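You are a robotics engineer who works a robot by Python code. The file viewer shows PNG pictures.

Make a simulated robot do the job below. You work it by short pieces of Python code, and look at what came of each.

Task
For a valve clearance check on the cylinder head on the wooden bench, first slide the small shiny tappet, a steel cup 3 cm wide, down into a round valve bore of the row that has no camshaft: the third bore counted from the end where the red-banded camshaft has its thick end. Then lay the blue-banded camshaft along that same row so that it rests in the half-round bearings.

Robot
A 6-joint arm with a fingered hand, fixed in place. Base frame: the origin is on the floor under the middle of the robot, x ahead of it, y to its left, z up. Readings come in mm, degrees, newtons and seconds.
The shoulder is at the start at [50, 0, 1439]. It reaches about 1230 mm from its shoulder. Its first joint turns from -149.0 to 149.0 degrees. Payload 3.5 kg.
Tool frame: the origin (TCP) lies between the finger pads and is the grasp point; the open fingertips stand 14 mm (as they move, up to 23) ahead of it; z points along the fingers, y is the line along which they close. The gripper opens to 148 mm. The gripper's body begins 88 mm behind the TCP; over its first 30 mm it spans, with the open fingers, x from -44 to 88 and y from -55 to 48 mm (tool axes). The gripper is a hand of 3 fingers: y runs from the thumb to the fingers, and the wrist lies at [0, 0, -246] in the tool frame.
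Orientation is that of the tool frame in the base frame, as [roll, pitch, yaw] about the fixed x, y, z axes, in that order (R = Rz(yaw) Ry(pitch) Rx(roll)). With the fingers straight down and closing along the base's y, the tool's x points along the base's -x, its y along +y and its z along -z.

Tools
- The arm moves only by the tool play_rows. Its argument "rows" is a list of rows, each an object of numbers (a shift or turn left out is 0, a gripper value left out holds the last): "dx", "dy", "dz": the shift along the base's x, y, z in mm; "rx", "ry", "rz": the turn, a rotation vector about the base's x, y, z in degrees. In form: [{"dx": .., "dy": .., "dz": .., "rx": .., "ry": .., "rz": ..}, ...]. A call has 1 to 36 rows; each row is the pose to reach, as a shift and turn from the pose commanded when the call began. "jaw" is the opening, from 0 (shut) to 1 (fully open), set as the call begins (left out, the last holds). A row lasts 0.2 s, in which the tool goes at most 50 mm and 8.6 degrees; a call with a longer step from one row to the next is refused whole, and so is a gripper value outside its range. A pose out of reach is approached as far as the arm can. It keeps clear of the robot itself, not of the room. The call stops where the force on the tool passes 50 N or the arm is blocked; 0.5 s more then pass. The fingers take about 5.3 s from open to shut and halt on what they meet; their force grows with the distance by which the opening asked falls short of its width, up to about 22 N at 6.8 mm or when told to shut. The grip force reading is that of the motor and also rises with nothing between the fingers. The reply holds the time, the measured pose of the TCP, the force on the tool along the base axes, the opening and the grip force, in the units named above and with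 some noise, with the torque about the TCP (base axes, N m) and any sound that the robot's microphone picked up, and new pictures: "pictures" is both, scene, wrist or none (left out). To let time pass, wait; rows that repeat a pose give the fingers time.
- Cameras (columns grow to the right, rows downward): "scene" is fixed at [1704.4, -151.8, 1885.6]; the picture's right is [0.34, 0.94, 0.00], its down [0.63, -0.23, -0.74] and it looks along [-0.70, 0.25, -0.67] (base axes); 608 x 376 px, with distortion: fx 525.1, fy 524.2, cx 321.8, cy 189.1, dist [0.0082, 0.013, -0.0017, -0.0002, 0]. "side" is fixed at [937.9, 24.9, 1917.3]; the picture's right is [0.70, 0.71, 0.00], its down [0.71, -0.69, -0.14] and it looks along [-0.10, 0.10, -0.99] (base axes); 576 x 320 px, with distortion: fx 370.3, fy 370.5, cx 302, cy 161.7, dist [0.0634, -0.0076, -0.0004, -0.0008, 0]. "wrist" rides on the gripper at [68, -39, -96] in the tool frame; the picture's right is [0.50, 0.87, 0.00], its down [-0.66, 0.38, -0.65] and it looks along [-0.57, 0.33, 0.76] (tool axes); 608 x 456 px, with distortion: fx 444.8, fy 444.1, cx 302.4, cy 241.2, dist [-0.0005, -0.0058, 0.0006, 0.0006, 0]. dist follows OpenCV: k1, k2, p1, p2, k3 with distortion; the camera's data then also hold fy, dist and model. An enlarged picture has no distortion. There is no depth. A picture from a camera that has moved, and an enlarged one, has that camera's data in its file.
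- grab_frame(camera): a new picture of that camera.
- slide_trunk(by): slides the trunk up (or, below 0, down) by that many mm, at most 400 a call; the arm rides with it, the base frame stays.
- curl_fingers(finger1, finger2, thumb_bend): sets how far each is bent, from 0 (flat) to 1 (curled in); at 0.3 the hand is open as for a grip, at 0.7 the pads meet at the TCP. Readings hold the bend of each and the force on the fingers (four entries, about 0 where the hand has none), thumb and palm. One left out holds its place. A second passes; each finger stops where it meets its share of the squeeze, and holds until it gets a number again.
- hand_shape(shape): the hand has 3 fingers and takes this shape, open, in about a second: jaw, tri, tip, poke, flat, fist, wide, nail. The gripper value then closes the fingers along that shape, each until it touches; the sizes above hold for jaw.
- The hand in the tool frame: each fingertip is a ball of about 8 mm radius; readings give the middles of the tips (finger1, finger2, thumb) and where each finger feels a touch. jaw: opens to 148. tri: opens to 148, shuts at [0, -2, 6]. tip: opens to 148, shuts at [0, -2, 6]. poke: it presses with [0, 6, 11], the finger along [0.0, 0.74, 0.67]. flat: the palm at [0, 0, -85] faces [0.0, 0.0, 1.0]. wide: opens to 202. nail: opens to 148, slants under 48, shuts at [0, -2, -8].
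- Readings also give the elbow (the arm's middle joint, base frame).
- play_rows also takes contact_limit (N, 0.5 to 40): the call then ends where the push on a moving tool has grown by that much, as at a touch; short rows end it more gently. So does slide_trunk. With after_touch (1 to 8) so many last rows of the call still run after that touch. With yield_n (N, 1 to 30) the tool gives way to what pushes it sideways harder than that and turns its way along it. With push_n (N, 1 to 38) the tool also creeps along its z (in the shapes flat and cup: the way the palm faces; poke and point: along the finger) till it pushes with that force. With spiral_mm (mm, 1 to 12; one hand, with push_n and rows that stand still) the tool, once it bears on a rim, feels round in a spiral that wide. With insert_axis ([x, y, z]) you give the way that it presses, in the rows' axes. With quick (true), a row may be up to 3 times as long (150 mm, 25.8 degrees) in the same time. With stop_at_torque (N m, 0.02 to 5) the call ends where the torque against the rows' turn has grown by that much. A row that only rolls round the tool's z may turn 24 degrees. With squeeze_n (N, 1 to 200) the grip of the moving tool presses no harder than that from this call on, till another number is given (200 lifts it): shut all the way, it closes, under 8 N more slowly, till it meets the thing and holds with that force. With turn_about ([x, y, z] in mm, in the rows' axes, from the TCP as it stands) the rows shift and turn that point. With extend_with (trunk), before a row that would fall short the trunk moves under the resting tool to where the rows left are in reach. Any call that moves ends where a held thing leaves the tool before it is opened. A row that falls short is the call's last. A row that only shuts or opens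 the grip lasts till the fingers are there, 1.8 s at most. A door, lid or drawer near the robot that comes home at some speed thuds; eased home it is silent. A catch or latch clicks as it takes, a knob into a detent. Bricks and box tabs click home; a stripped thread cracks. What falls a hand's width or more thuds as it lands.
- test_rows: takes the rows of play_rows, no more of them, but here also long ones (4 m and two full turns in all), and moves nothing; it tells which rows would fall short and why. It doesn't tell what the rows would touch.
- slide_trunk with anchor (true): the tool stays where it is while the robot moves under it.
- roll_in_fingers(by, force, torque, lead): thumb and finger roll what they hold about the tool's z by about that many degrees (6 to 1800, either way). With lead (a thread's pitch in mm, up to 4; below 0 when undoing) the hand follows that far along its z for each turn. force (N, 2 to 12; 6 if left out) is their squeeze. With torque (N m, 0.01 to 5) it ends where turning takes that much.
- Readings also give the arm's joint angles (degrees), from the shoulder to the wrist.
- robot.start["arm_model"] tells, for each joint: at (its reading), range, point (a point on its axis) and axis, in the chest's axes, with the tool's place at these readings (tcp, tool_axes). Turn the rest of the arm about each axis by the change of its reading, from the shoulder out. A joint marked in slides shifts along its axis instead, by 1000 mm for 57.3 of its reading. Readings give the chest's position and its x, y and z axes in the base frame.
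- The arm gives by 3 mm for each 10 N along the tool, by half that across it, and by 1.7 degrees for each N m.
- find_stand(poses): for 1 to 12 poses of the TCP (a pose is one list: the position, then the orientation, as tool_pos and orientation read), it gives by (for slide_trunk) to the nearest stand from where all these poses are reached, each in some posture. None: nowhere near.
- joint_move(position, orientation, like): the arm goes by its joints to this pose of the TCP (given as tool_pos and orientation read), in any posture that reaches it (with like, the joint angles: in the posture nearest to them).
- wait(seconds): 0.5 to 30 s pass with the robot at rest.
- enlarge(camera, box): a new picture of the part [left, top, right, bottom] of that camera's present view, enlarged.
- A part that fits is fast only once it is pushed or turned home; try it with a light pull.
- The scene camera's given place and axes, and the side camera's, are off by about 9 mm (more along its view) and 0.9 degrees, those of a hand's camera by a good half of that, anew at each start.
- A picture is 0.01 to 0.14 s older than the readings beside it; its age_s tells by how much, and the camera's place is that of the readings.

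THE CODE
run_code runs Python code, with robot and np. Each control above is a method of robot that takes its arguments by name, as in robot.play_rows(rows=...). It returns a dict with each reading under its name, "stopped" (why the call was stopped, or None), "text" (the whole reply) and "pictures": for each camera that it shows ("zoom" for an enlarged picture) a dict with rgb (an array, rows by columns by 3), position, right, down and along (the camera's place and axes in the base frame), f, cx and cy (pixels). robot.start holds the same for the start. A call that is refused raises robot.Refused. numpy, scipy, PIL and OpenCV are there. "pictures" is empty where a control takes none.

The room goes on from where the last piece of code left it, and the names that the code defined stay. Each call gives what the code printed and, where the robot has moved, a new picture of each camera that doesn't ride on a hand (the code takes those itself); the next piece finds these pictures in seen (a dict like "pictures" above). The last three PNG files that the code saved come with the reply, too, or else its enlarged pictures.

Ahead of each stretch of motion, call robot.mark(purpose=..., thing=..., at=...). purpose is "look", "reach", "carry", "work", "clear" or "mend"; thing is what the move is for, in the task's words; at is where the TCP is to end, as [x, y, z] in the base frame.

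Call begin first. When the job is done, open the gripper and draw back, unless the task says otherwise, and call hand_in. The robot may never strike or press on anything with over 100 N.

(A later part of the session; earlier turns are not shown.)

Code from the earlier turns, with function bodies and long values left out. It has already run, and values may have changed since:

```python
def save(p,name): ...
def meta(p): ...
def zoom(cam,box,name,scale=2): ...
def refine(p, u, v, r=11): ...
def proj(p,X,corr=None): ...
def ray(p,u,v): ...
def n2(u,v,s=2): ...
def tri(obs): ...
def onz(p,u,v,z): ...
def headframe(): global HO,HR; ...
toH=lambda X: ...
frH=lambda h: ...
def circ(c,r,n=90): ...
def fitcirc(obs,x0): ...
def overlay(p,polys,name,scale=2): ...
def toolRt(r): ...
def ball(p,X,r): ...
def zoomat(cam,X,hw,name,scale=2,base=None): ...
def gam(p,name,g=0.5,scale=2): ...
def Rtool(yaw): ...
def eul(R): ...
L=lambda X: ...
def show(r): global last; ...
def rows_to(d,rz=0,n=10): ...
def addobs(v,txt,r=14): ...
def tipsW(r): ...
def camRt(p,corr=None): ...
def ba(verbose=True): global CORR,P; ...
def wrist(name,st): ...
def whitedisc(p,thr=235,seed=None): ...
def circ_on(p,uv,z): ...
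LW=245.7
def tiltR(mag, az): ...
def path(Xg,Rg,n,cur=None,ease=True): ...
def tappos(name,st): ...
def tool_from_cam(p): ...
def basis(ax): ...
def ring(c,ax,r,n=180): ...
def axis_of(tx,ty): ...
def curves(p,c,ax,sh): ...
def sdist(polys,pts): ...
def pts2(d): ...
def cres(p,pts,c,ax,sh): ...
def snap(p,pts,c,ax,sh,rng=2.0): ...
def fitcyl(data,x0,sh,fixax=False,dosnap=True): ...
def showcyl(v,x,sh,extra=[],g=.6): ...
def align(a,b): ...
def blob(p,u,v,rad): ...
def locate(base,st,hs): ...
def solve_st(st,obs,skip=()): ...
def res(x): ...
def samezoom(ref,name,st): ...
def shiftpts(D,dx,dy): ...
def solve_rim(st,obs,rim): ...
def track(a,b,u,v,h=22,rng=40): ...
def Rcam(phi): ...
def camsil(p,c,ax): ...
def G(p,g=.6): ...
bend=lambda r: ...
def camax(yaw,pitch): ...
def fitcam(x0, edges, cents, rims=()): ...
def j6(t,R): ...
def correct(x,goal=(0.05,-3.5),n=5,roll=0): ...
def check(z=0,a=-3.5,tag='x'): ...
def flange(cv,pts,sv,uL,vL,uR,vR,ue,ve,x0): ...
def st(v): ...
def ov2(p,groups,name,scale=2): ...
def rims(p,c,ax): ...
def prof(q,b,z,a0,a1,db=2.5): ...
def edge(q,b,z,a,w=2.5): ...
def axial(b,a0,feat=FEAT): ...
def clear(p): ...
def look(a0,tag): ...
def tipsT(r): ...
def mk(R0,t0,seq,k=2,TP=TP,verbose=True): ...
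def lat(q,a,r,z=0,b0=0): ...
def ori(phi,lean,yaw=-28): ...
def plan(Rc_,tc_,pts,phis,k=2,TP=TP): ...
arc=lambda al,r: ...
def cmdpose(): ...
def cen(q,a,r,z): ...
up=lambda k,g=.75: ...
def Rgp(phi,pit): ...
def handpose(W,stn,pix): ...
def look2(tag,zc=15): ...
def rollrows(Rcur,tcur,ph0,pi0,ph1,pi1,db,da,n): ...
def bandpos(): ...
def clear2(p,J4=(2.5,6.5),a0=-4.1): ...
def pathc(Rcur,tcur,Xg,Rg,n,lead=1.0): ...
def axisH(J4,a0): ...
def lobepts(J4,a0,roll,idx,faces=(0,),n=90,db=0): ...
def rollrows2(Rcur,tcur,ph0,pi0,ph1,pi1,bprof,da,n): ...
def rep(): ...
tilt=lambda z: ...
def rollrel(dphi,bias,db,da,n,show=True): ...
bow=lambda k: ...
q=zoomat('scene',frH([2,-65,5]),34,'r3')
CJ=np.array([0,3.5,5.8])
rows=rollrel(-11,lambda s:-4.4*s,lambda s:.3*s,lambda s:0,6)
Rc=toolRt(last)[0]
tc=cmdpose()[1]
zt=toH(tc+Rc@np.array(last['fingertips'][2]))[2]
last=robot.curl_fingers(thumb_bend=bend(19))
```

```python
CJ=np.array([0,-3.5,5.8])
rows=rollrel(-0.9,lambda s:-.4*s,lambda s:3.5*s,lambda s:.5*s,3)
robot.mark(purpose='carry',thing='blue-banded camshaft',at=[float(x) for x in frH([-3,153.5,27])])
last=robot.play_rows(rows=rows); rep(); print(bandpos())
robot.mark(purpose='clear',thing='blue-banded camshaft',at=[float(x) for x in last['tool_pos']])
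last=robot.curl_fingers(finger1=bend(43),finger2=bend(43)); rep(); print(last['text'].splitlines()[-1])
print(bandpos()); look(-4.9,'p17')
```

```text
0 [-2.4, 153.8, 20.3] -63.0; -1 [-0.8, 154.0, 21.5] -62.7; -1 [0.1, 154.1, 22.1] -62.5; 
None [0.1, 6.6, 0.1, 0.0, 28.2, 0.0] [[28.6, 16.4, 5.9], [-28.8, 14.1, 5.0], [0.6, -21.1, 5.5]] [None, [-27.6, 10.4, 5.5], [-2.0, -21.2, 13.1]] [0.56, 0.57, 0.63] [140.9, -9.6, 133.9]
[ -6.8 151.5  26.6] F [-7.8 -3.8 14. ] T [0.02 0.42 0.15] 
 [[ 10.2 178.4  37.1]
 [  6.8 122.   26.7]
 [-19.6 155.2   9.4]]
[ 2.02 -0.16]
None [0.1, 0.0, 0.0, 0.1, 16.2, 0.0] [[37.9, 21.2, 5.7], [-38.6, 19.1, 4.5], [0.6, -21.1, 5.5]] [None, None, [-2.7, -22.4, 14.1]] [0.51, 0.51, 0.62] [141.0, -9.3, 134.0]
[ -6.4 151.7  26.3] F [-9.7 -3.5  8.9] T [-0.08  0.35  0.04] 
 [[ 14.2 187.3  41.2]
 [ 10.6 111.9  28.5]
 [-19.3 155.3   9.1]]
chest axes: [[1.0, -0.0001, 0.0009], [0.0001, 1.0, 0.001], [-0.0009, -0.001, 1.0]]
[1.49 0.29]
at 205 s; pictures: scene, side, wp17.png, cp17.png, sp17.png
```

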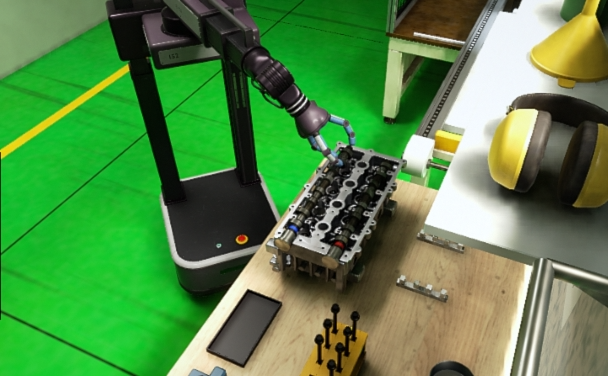

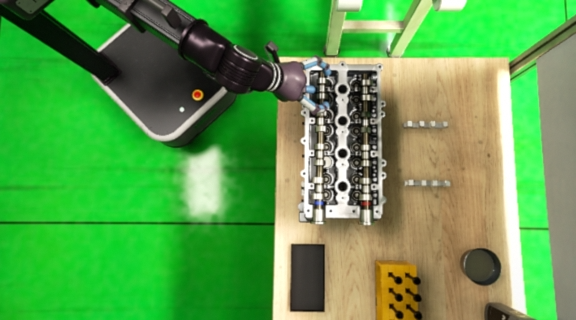

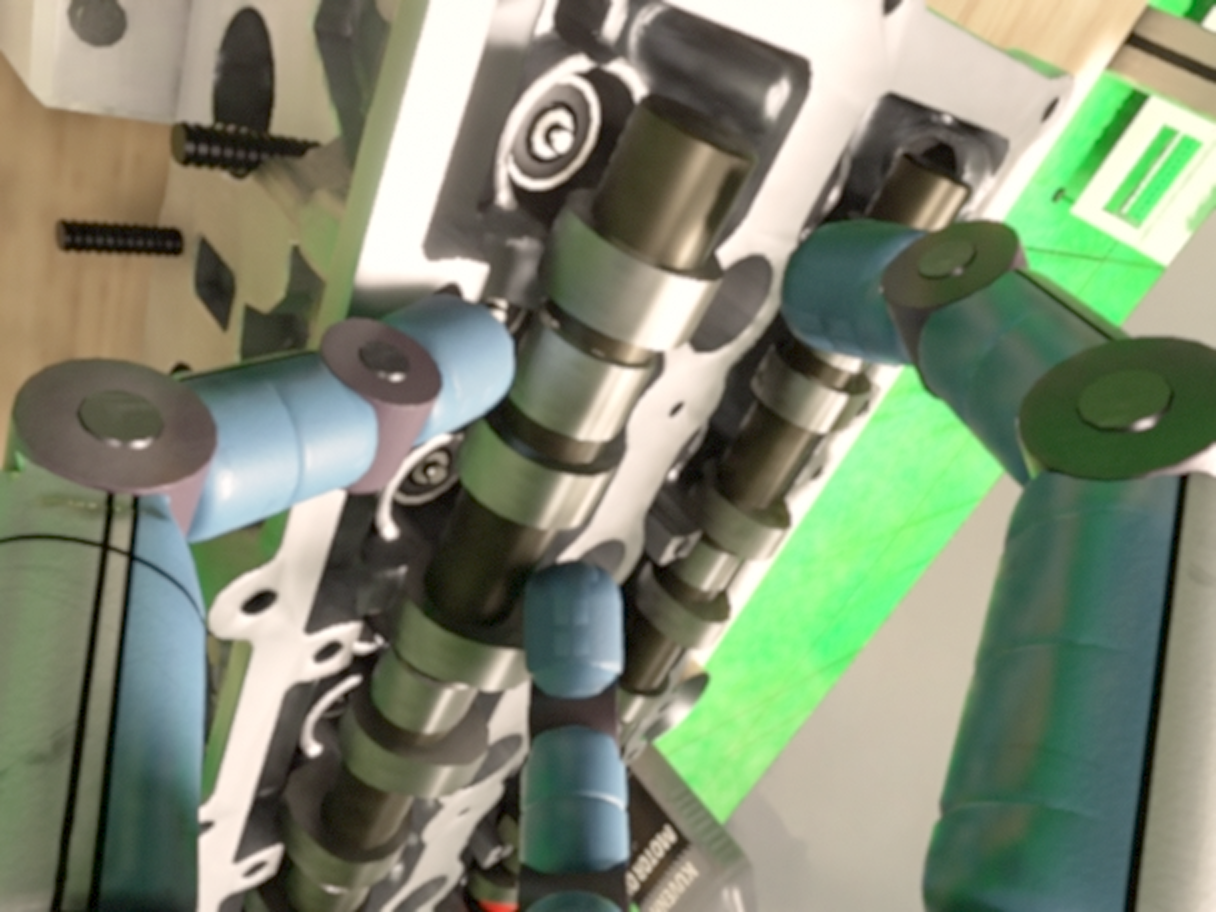

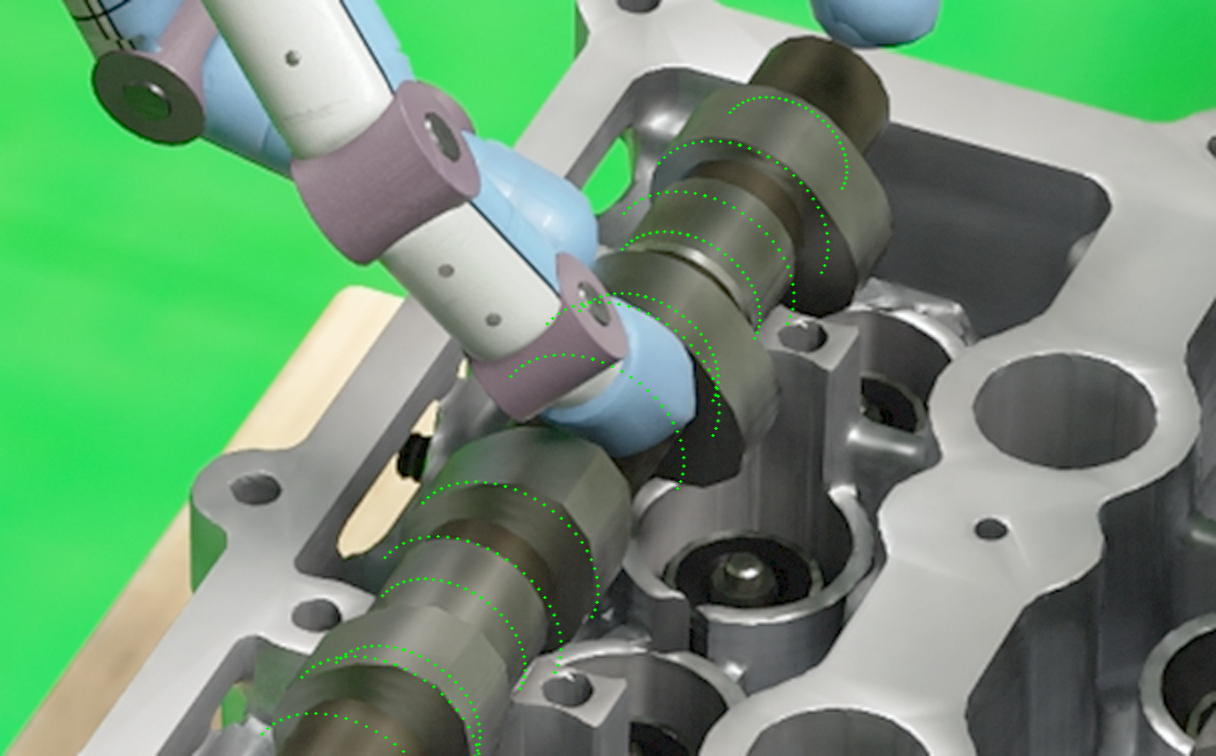

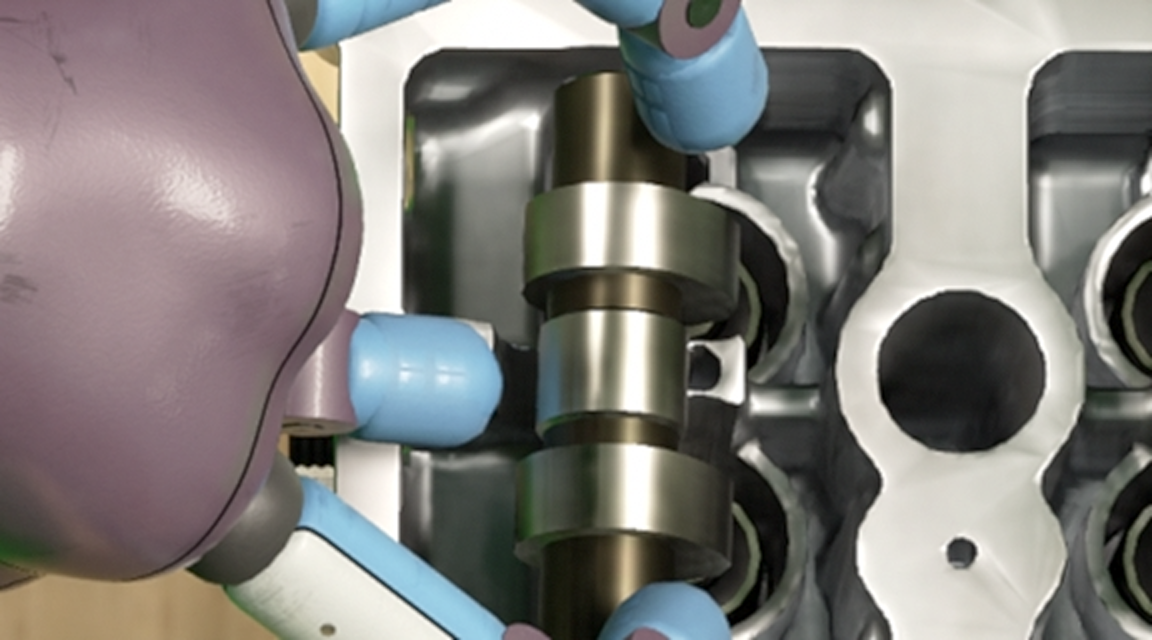

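```python
robot.mark(purpose='mend',thing='blue-banded camshaft',at=[float(x) for x in frH([3.5,155.5,13])])
Rcur=toolRt(last)[0]; tcur=cmdpose()[1]; wz=toH(tcur-LW*Rcur[:,2])[2]; print('wrist z',wz)
last=robot.slide_trunk(by=float(272-wz)); rep()
print(bandpos()); look(-4.9,'p18')
q=zoomat('scene',frH([2,50,5]),30,'r1')
ov2(G(q,.55),[((0,255,0),lobepts((5.3,8.7),-4.9,37,[3,4,5]))],'r1.png')
q=zoomat('scene',frH([2,-65,5]),34,'r3')
ov2(G(q,.55),[((0,255,0),lobepts((5.3,8.7),-4.9,37,[0,1,2]))],'r3.png')
```

```text
wrist z 216.85562254708202
None [0.0, 0.0, 0.0, 0.1, 0.0, 0.1] [[37.9, 21.2, 5.7], [-38.7, 20.8, 6.8], [-0.8, -21.0, 5.7]] None [0.51, 0.51, 0.63] [140.5, -9.7, 133.9]
[ -0.8 153.1  81.6] F [-1.2  0.4  0.6] T [-0.    0.01 -0.01] 
 [[ 19.9 188.5  96.9]
 [ 18.9 113.2  82.9]
 [-13.3 155.5  64. ]]
[1.5  0.28]
at 206 s; pictures: scene, side, sp18.png, r1.png, r3.png
```

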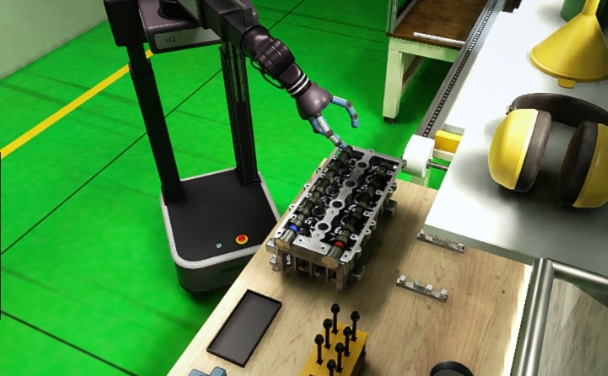

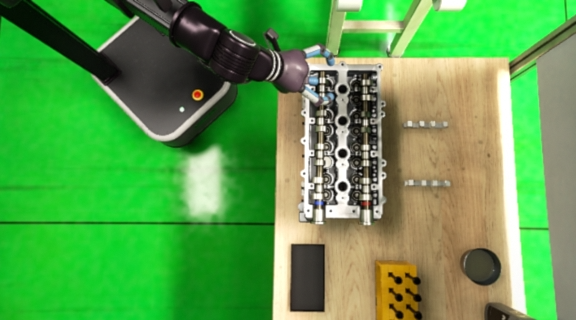

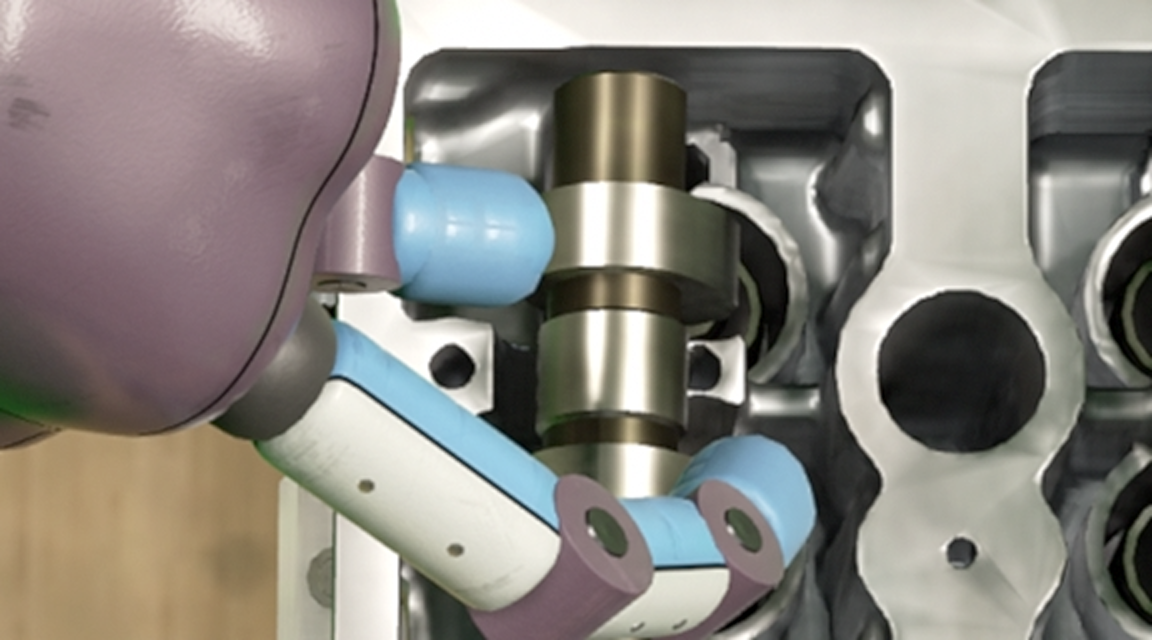

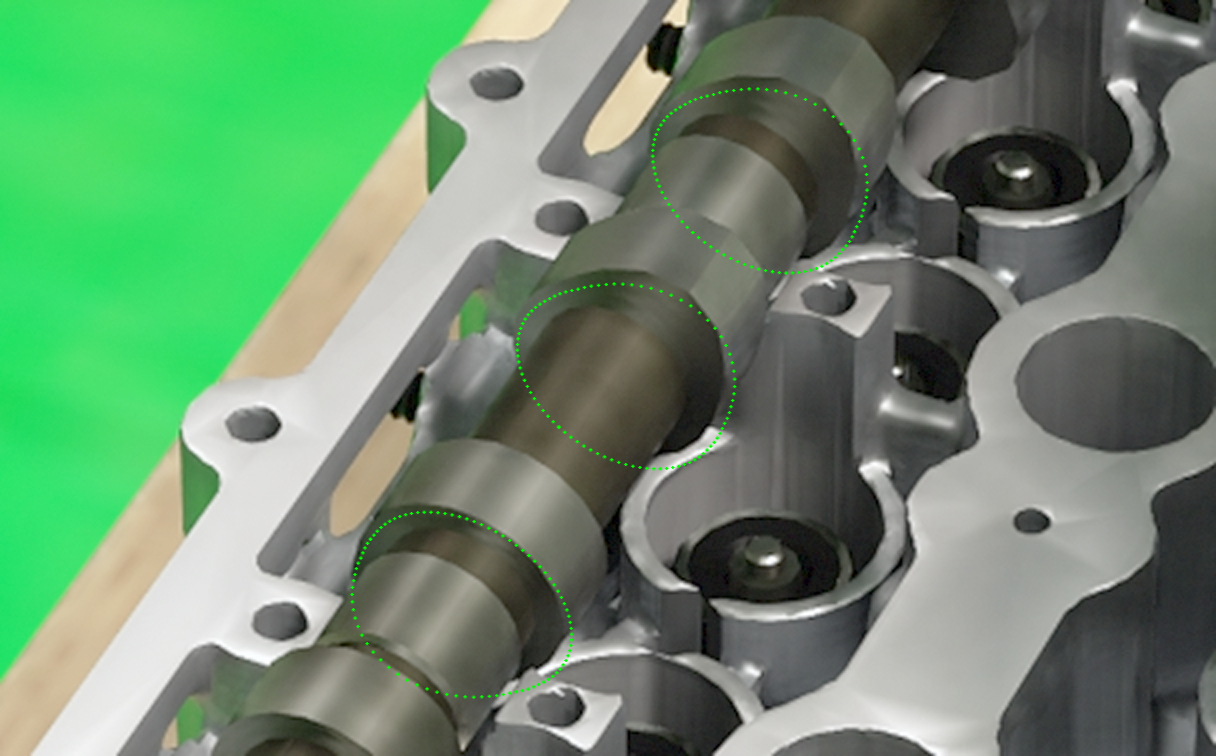

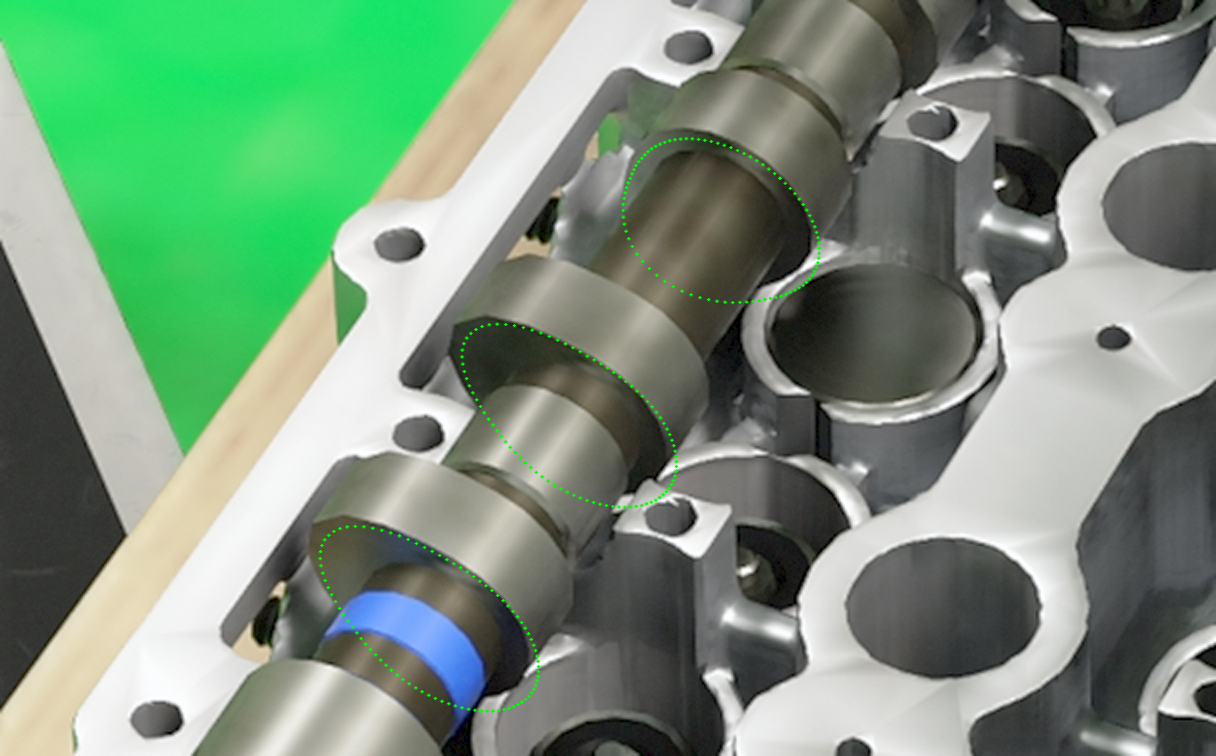

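```python
Rcur=toolRt(last)[0]; tcur=cmdpose()[1]
rows,poses=pathc(Rcur,tcur,frH([7.6,155.3,0]),Rgp(25,2.5),16,2.2)
cl=[]
for k,(Rk,X) in enumerate(poses):
    X=X+bow(k); g=14*max(0,.2*(k+1)-.3); T=tipsT(43.); T[2,1]=-min(43,21+g)
    cl.append(min(clear2(toH(X+Rk@x),(5.3,8.7),-4.6) for x in T))
print(np.round(cl,1),toH(poses[-1][1])); assert min(cl)>3
for k,r in enumerate(rows):
    d=bow(k); r['dx']+=float(d[0]); r['dy']+=float(d[1])
assert robot.test_rows(rows=rows)['text'].startswith('every')
robot.mark(purpose='mend',thing='blue-banded camshaft',at=[float(x) for x in frH([3.6,155.3,13])])
last=robot.play_rows(rows=rows,jaw=(2*43-16)/148); rep(); assert not last['stopped']
last=robot.slide_trunk(by=float(13.0-toH(poses[-1][1])[2]),contact_limit=6); rep()
tc=toH(cmdpose()[1]); print(tc)
look(-4.9,'p19'); print(bandpos())
```

```text
[34.6 29.6 22.8 16.5 12.3 11.  10.8  8.3  7.2  6.6  6.2  6.3  7.1  8.3  9.5 10. ] [  7.6  155.3   48.08]
None [0.0, 0.1, 0.0, 0.0, 0.1, 0.0] [[37.9, 21.2, 5.7], [-37.2, 21.8, 6.9], [0.1, -43.1, 6.7]] None [0.51, 0.51, 0.51] [-155.1, -2.5, 134.9]
[  7.2 156.4  46.3] F [-0.8 -0.6 -0.3] T [ 0.05  0.01 -0.03] 
 [[ 24.1 194.9  33.9]
 [ 24.1 119.9  29.3]
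 [-34.7 156.   58.4]]
None [0.0, 2.9, 0.0, 0.1, 0.0, 0.0] [[37.9, 21.2, 5.7], [-36.8, 20.4, 5.8], [0.1, -43.1, 6.7]] [None, [-48.7, 33.7, -5.7], None] [0.51, 0.52, 0.51] [-155.3, -2.4, 134.8]
[  7.7 156.6  11.3] F [-1.6  0.6  2.4] T [-0.11 -0.13 -0.03] 
 [[ 24.7 195.   -1.1]
 [ 23.7 120.4  -4. ]
 [-34.2 156.3  23.2]]
[  7.94 155.24  12.91]
[1.48 0.27]
at 213 s; pictures: scene, side, wp19.png, cp19.png, sp19.png
```

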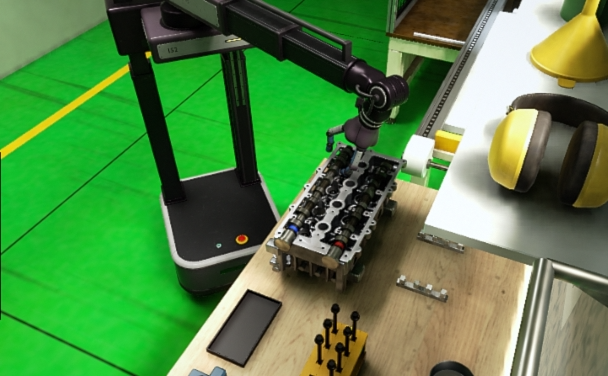

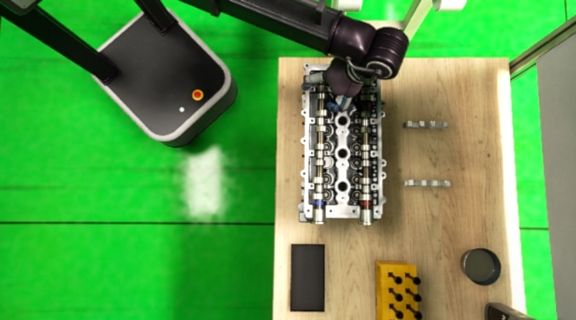

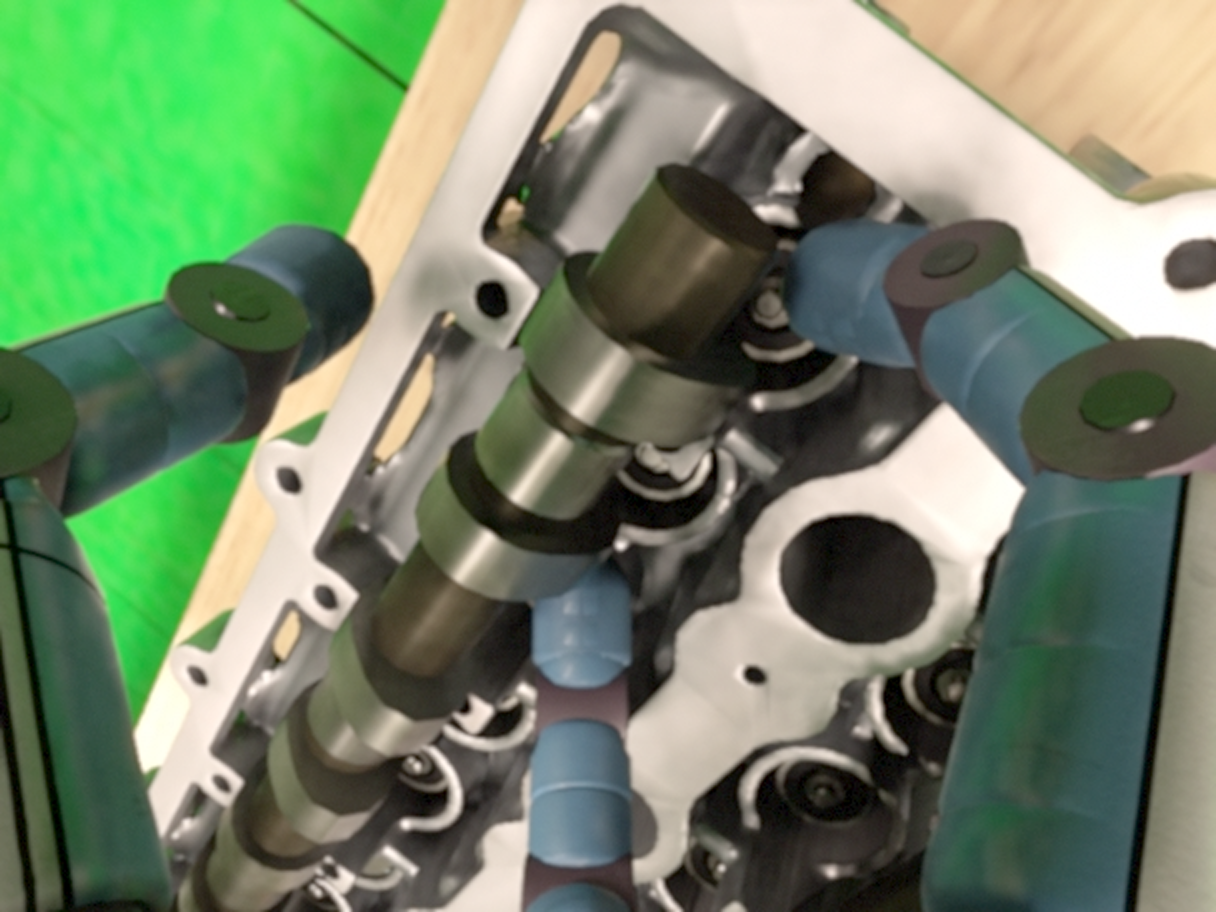

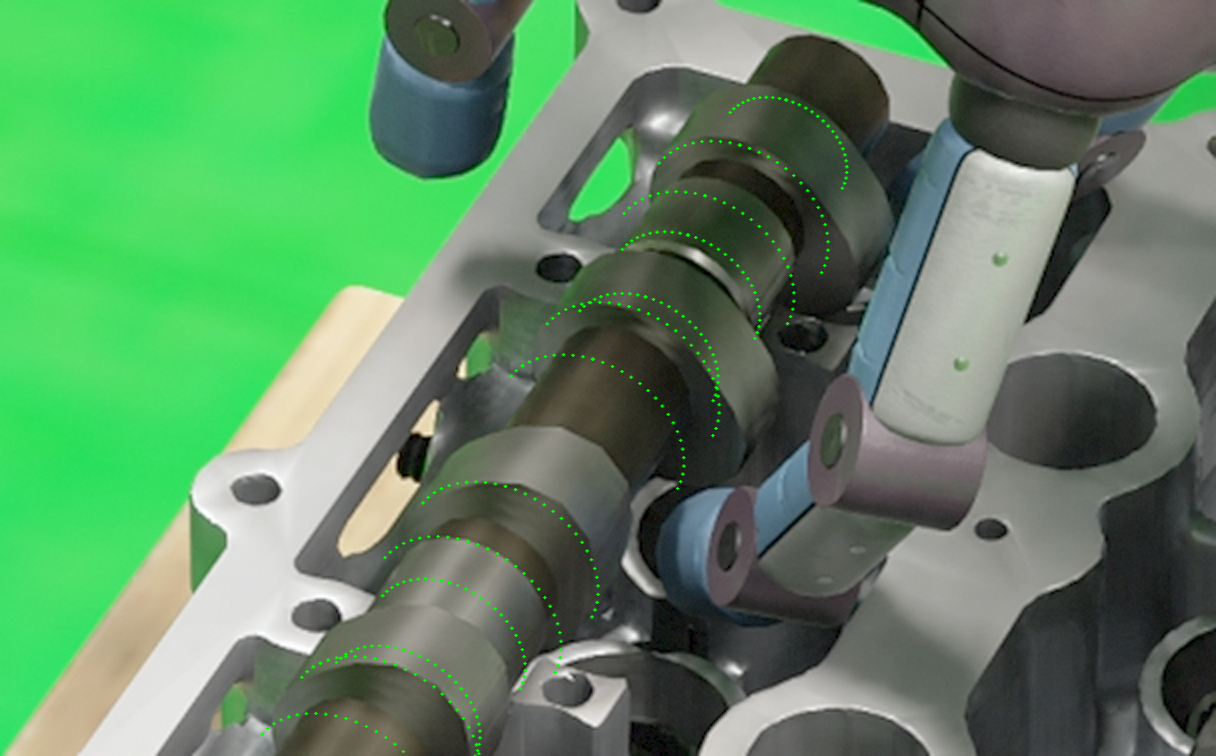

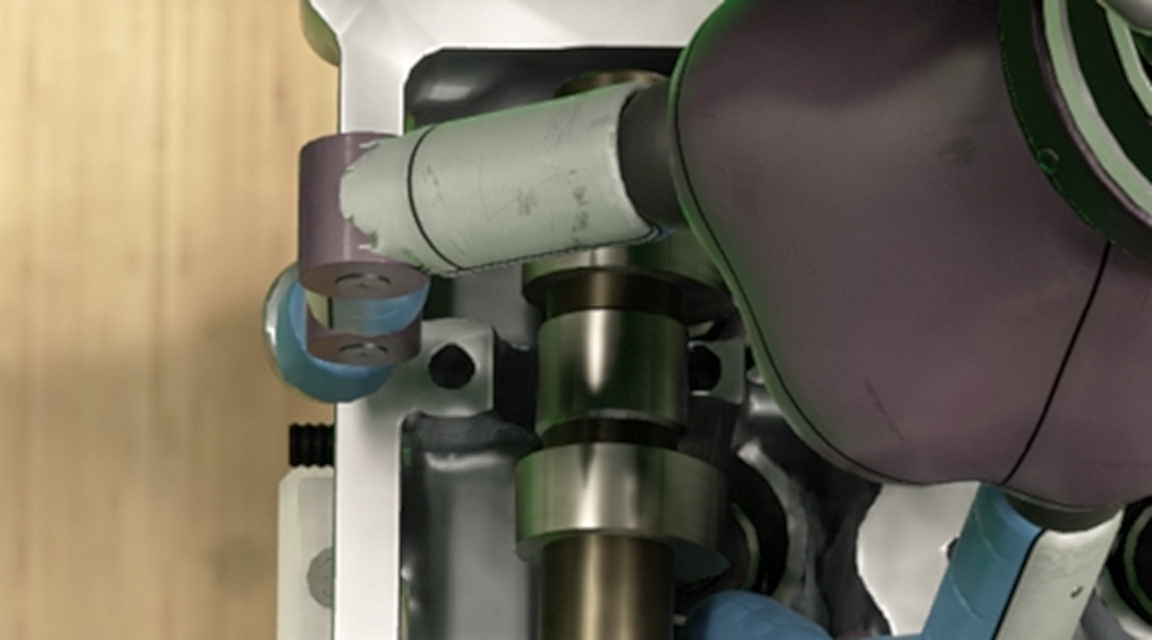

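```python
last=robot.play_rows(rows=rows_to(HR@[-4.8,0,0],0,3)); rep()
last=robot.curl_fingers(finger1=bend(33),finger2=bend(33),thumb_bend=0.75); rep()
assert last['finger forces'][4]>7 and min(last['finger forces'][:2])>3
robot.mark(purpose='mend',thing='blue-banded camshaft',at=[float(x) for x in frH([-5,155,20])])
last=robot.slide_trunk(by=14,contact_limit=20); rep()
look(-4.9,'p20'); print(bandpos())
```

```text
None [0.0, 0.0, 0.1, 0.1, 0.1, 0.0] [[37.9, 21.2, 5.7], [-37.2, 21.7, 5.8], [0.1, -43.1, 6.7]] None [0.51, 0.51, 0.51] [-155.2, -2.6, 135.0]
[  3.8 155.4  11.4] F [-0.2 -0.2 -0.7] T [ 0.01 -0.04 -0.02] 
 [[ 20.6 193.9  -0.9]
 [ 21.1 118.9  -4.6]
 [-38.1 154.9  23.4]]
None [6.2, 7.9, 0.0, 0.1, 10.6, 0.0] [[30.6, 18.7, 5.5], [-30.2, 19.0, 6.7], [0.3, -9.0, 6.1]] [[25.7, 19.5, 5.5], [-24.5, 18.4, 7.5], [0.3, -6.7, 1.7]] [0.55, 0.55, 0.69] [-155.1, -2.7, 134.8]
[  0.1 153.9  11.1] F [-1.  -1.5  0.1] T [-0.04 -0.   -0.03] 
 [[ 14.8 185.1  -0.3]
 [ 14.4 124.4  -4.4]
 [-10.7 154.3   9.4]]
None [8.1, 9.5, 0.1, 0.0, 10.5, 0.0] [[30.6, 18.7, 5.5], [-31.5, 19.1, 6.0], [-0.4, -6.8, 5.0]] [[31.0, 17.7, 1.0], [-30.6, 17.1, 3.0], [-0.3, -3.1, 1.1]] [0.55, 0.54, 0.7] [-155.1, -2.8, 134.8]
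[  2.1 153.8  25. ] F [-0.8 -4.  -6.1] T [ 0.13  0.09 -0.08] 
 [[ 16.8 185.   13.6]
 [ 16.8 123.   10. ]
 [ -6.2 153.5  23.3]]
[ 2.04 -0.51]
at 218 s; pictures: scene, side, wp20.png, cp20.png, sp20.png
```

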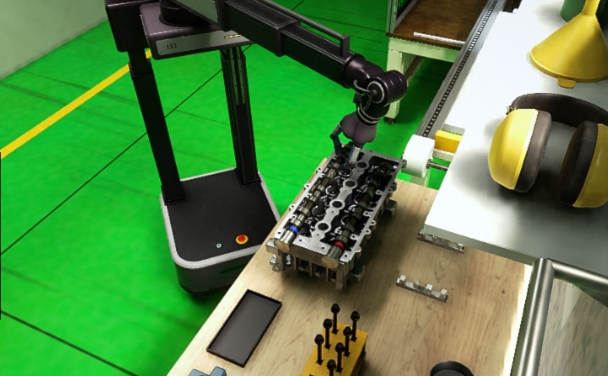

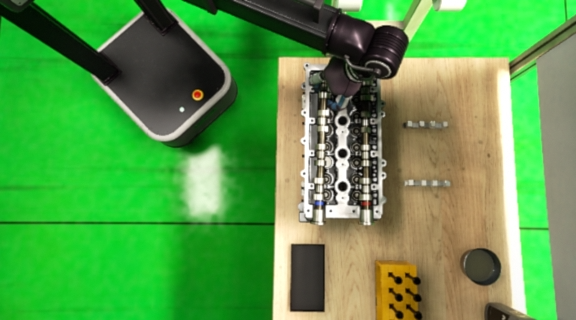

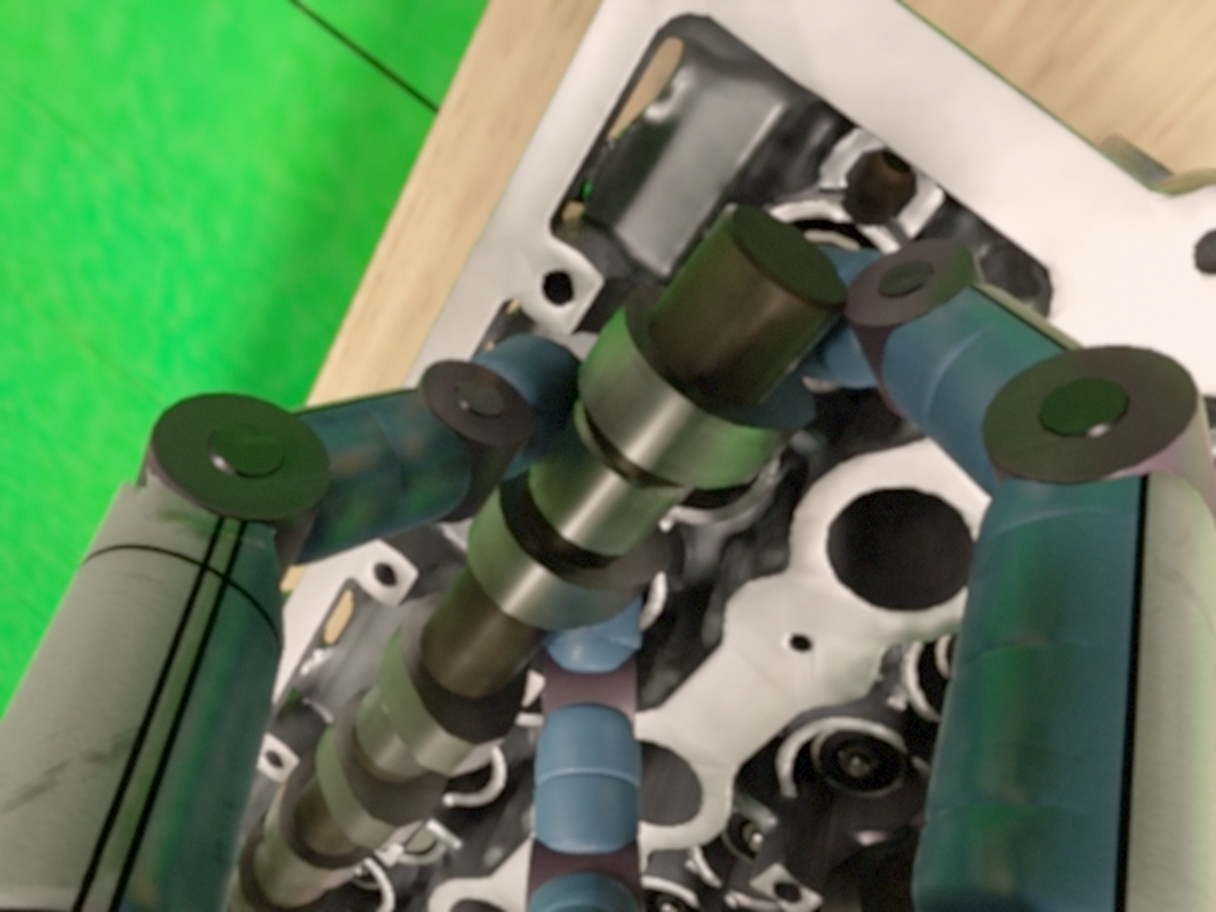

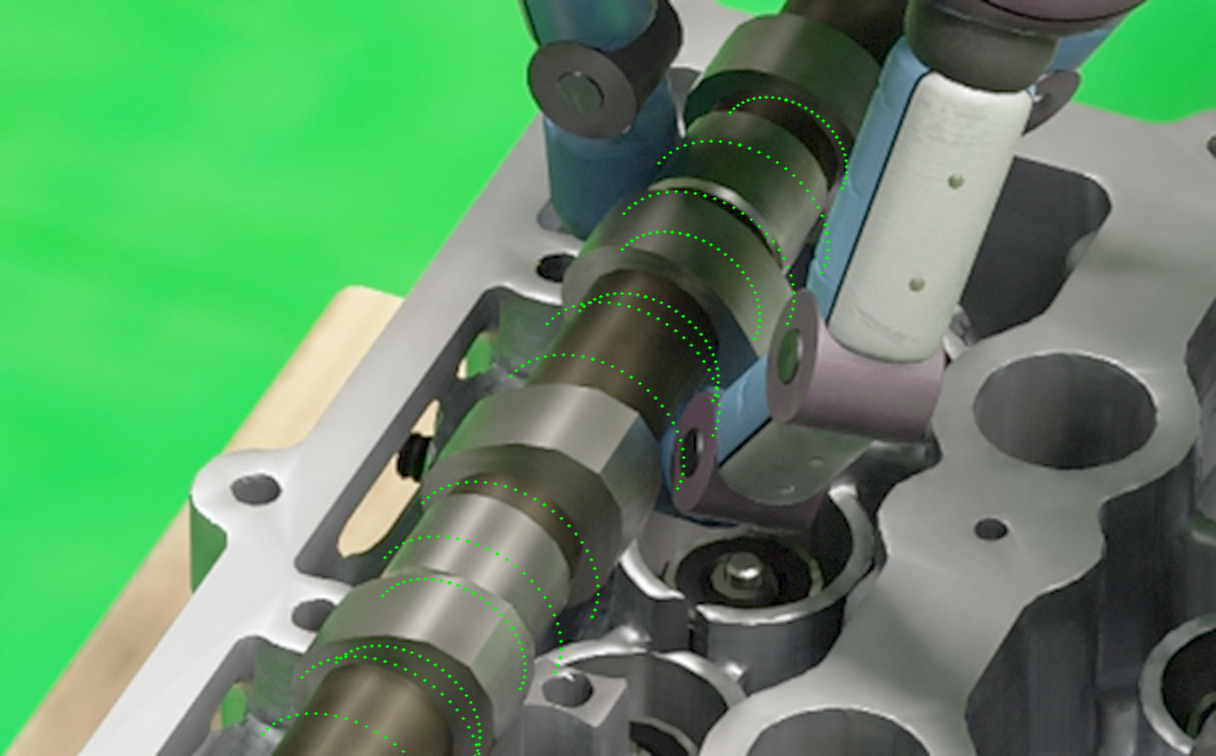

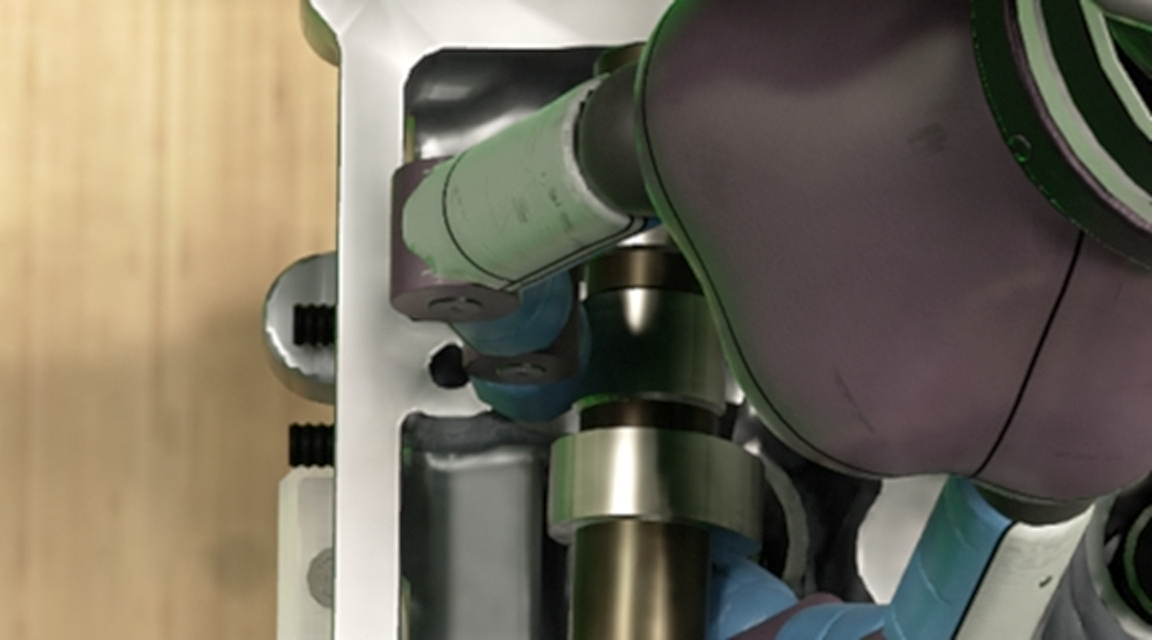

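```python
CJ=np.array([0,7.5,-2.5])
last=robot.play_rows(rows=rollrel(-5,lambda s:3.3*s,lambda s:-6*s,lambda s:-1.2*s,4)); rep(); assert not last['stopped']
last=robot.slide_trunk(by=17,contact_limit=20); rep(); assert not last['stopped']
bc=toH(cmdpose()[1]+toolRt(last)[0]@CJ)[0]; print('bc',bc)
rows=rollrel(-42,lambda s:np.interp(s,[0,.2,.55,1],[0,1.2,1.2,0]),lambda s:(1.5-bc)*min(1,s/.35),lambda s:0,13)
last=robot.play_rows(rows=rows); rep(); print(bandpos()); assert not last['stopped']
Rc=toolRt(last)[0]; tc=cmdpose()[1]; zt=toH(tc+Rc@np.array(last['fingertips'][2]))[2]; print('zt',zt,toH(tc+Rc@CJ))
last=robot.slide_trunk(by=float(-(zt-15)),contact_limit=10); rep()
c=toH(cmdpose()[1]+toolRt(last)[0]@CJ); print(c,bandpos())
look(-4.9,'p21')
q=zoomat('scene',frH([2,50,12]),30,'r1')
ov2(G(q,.55),[((0,255,0),lobepts((c[0]-1.5,c[2]-1.5),-4.8,-12,[3,4,5]))],'r1.png')
q=zoomat('scene',frH([2,-65,5]),34,'r3')
ov2(G(q,.55),[((0,255,0),lobepts((c[0]-1.5,c[2]-1.5),-4.8,-12,[0,1,2]))],'r3.png')
```

```text
-1 [10.1, 155.7, 23.7] -113.4; -2 [8.1, 155.3, 21.2] -112.1; -4 [6.0, 154.9, 18.9] -110.7; -5 [5.1, 154.7, 18.0] -110.2; 
None [10.5, 8.2, 0.1, 0.0, 10.7, 0.0] [[30.6, 18.7, 5.5], [-31.3, 18.5, 6.6], [-0.4, -6.8, 5.0]] [[32.8, 16.5, 0.6], [-30.4, 15.8, 2.3], [0.8, -3.0, 1.3]] [0.55, 0.55, 0.7] [-160.0, -4.3, 134.8]
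[ -1.8 154.5  17.2] F [-1.3  0.6 -3.5] T [-0.2   0.07 -0.05] 
 [[ 14.  185.8   8. ]
 [ 13.3 124.2   2.4]
 [ -9.9 154.3  14.8]]
None [9.1, 10.3, 0.1, 0.1, 10.9, 0.1] [[30.7, 15.8, 5.9], [-30.9, 16.3, 6.6], [0.6, -7.9, 4.9]] [[31.2, 14.0, 0.6], [-32.4, 16.7, 1.7], [0.0, -4.1, 1.2]] [0.56, 0.55, 0.69] [-159.9, -4.8, 134.7]
[ -2.3 152.8  36.3] F [-0.7 -3.4 -6. ] T [ 0.17  0.07 -0.11] 
 [[ 10.6 184.3  27.9]
 [ 10.6 122.9  22. ]
 [-11.4 153.6  34.5]]
bc 5.140770267933777
-1 [5.0, 153.8, 33.7] -109.6; -3 [4.5, 153.8, 31.3] -107.8; -6 [3.7, 153.8, 28.2] -105.0; -9 [2.8, 153.8, 25.1] -101.5; -14 [1.7, 153.8, 22.9] -97.3; -19 [1.5, 153.8, 22.1] -93.0; -23 [1.5, 153.8, 23.1] -88.8; -28 [1.5, 153.8, 25.7] -84.7; -33 [1.5, 153.8, 29.7] -81.2; -36 [1.5, 153.8, 34.4] -78.3; -39 [1.5, 153.8, 38.8] -76.1; -41 [1.5, 153.8, 42.2] -74.7; -42 [1.5, 153.8, 43.4] -74.3; 
None [8.4, 9.8, 0.0, 0.1, 12.3, 0.0] [[29.9, 14.3, 5.3], [-32.6, 16.2, 6.9], [-0.1, -8.9, 6.3]] [[28.3, 11.9, 1.7], [-31.1, 13.9, 2.7], [0.0, -6.1, 1.2]] [0.57, 0.55, 0.69] [158.6, -6.9, 133.6]
[ -4.4 152.5  39.9] F [ 0.2 -5.7 -6.6] T [0.08 0.04 0.01] 
 [[ 11.5 181.8  43.8]
 [ 12.4 119.8  35.5]
 [-10.4 153.7  30.8]]
[ 0.89 -1.74]
zt 29.637406588639806 [  1.17 154.34  43.72]
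None [9.0, 9.4, 0.0, 0.1, 12.0, 0.0] [[31.5, 13.3, 5.8], [-31.1, 15.8, 6.8], [-0.1, -8.9, 6.3]] [[30.1, 10.2, 1.8], [-29.6, 14.9, 2.8], [0.1, -6.5, 1.3]] [0.56, 0.55, 0.69] [158.3, -6.6, 133.6]
[ -4.8 154.7  24.5] F [ 0.4 -1.6 -4.8] T [-0.2  -0.   -0.09] 
 [[ 10.4 185.7  27.6]
 [ 11.7 123.5  20.4]
 [-10.7 155.8  15.4]]
[  1.7  153.96  29.25] [ 0.81 -0.52]
at 225 s; pictures: scene, side, sp21.png, r1.png, r3.png
```

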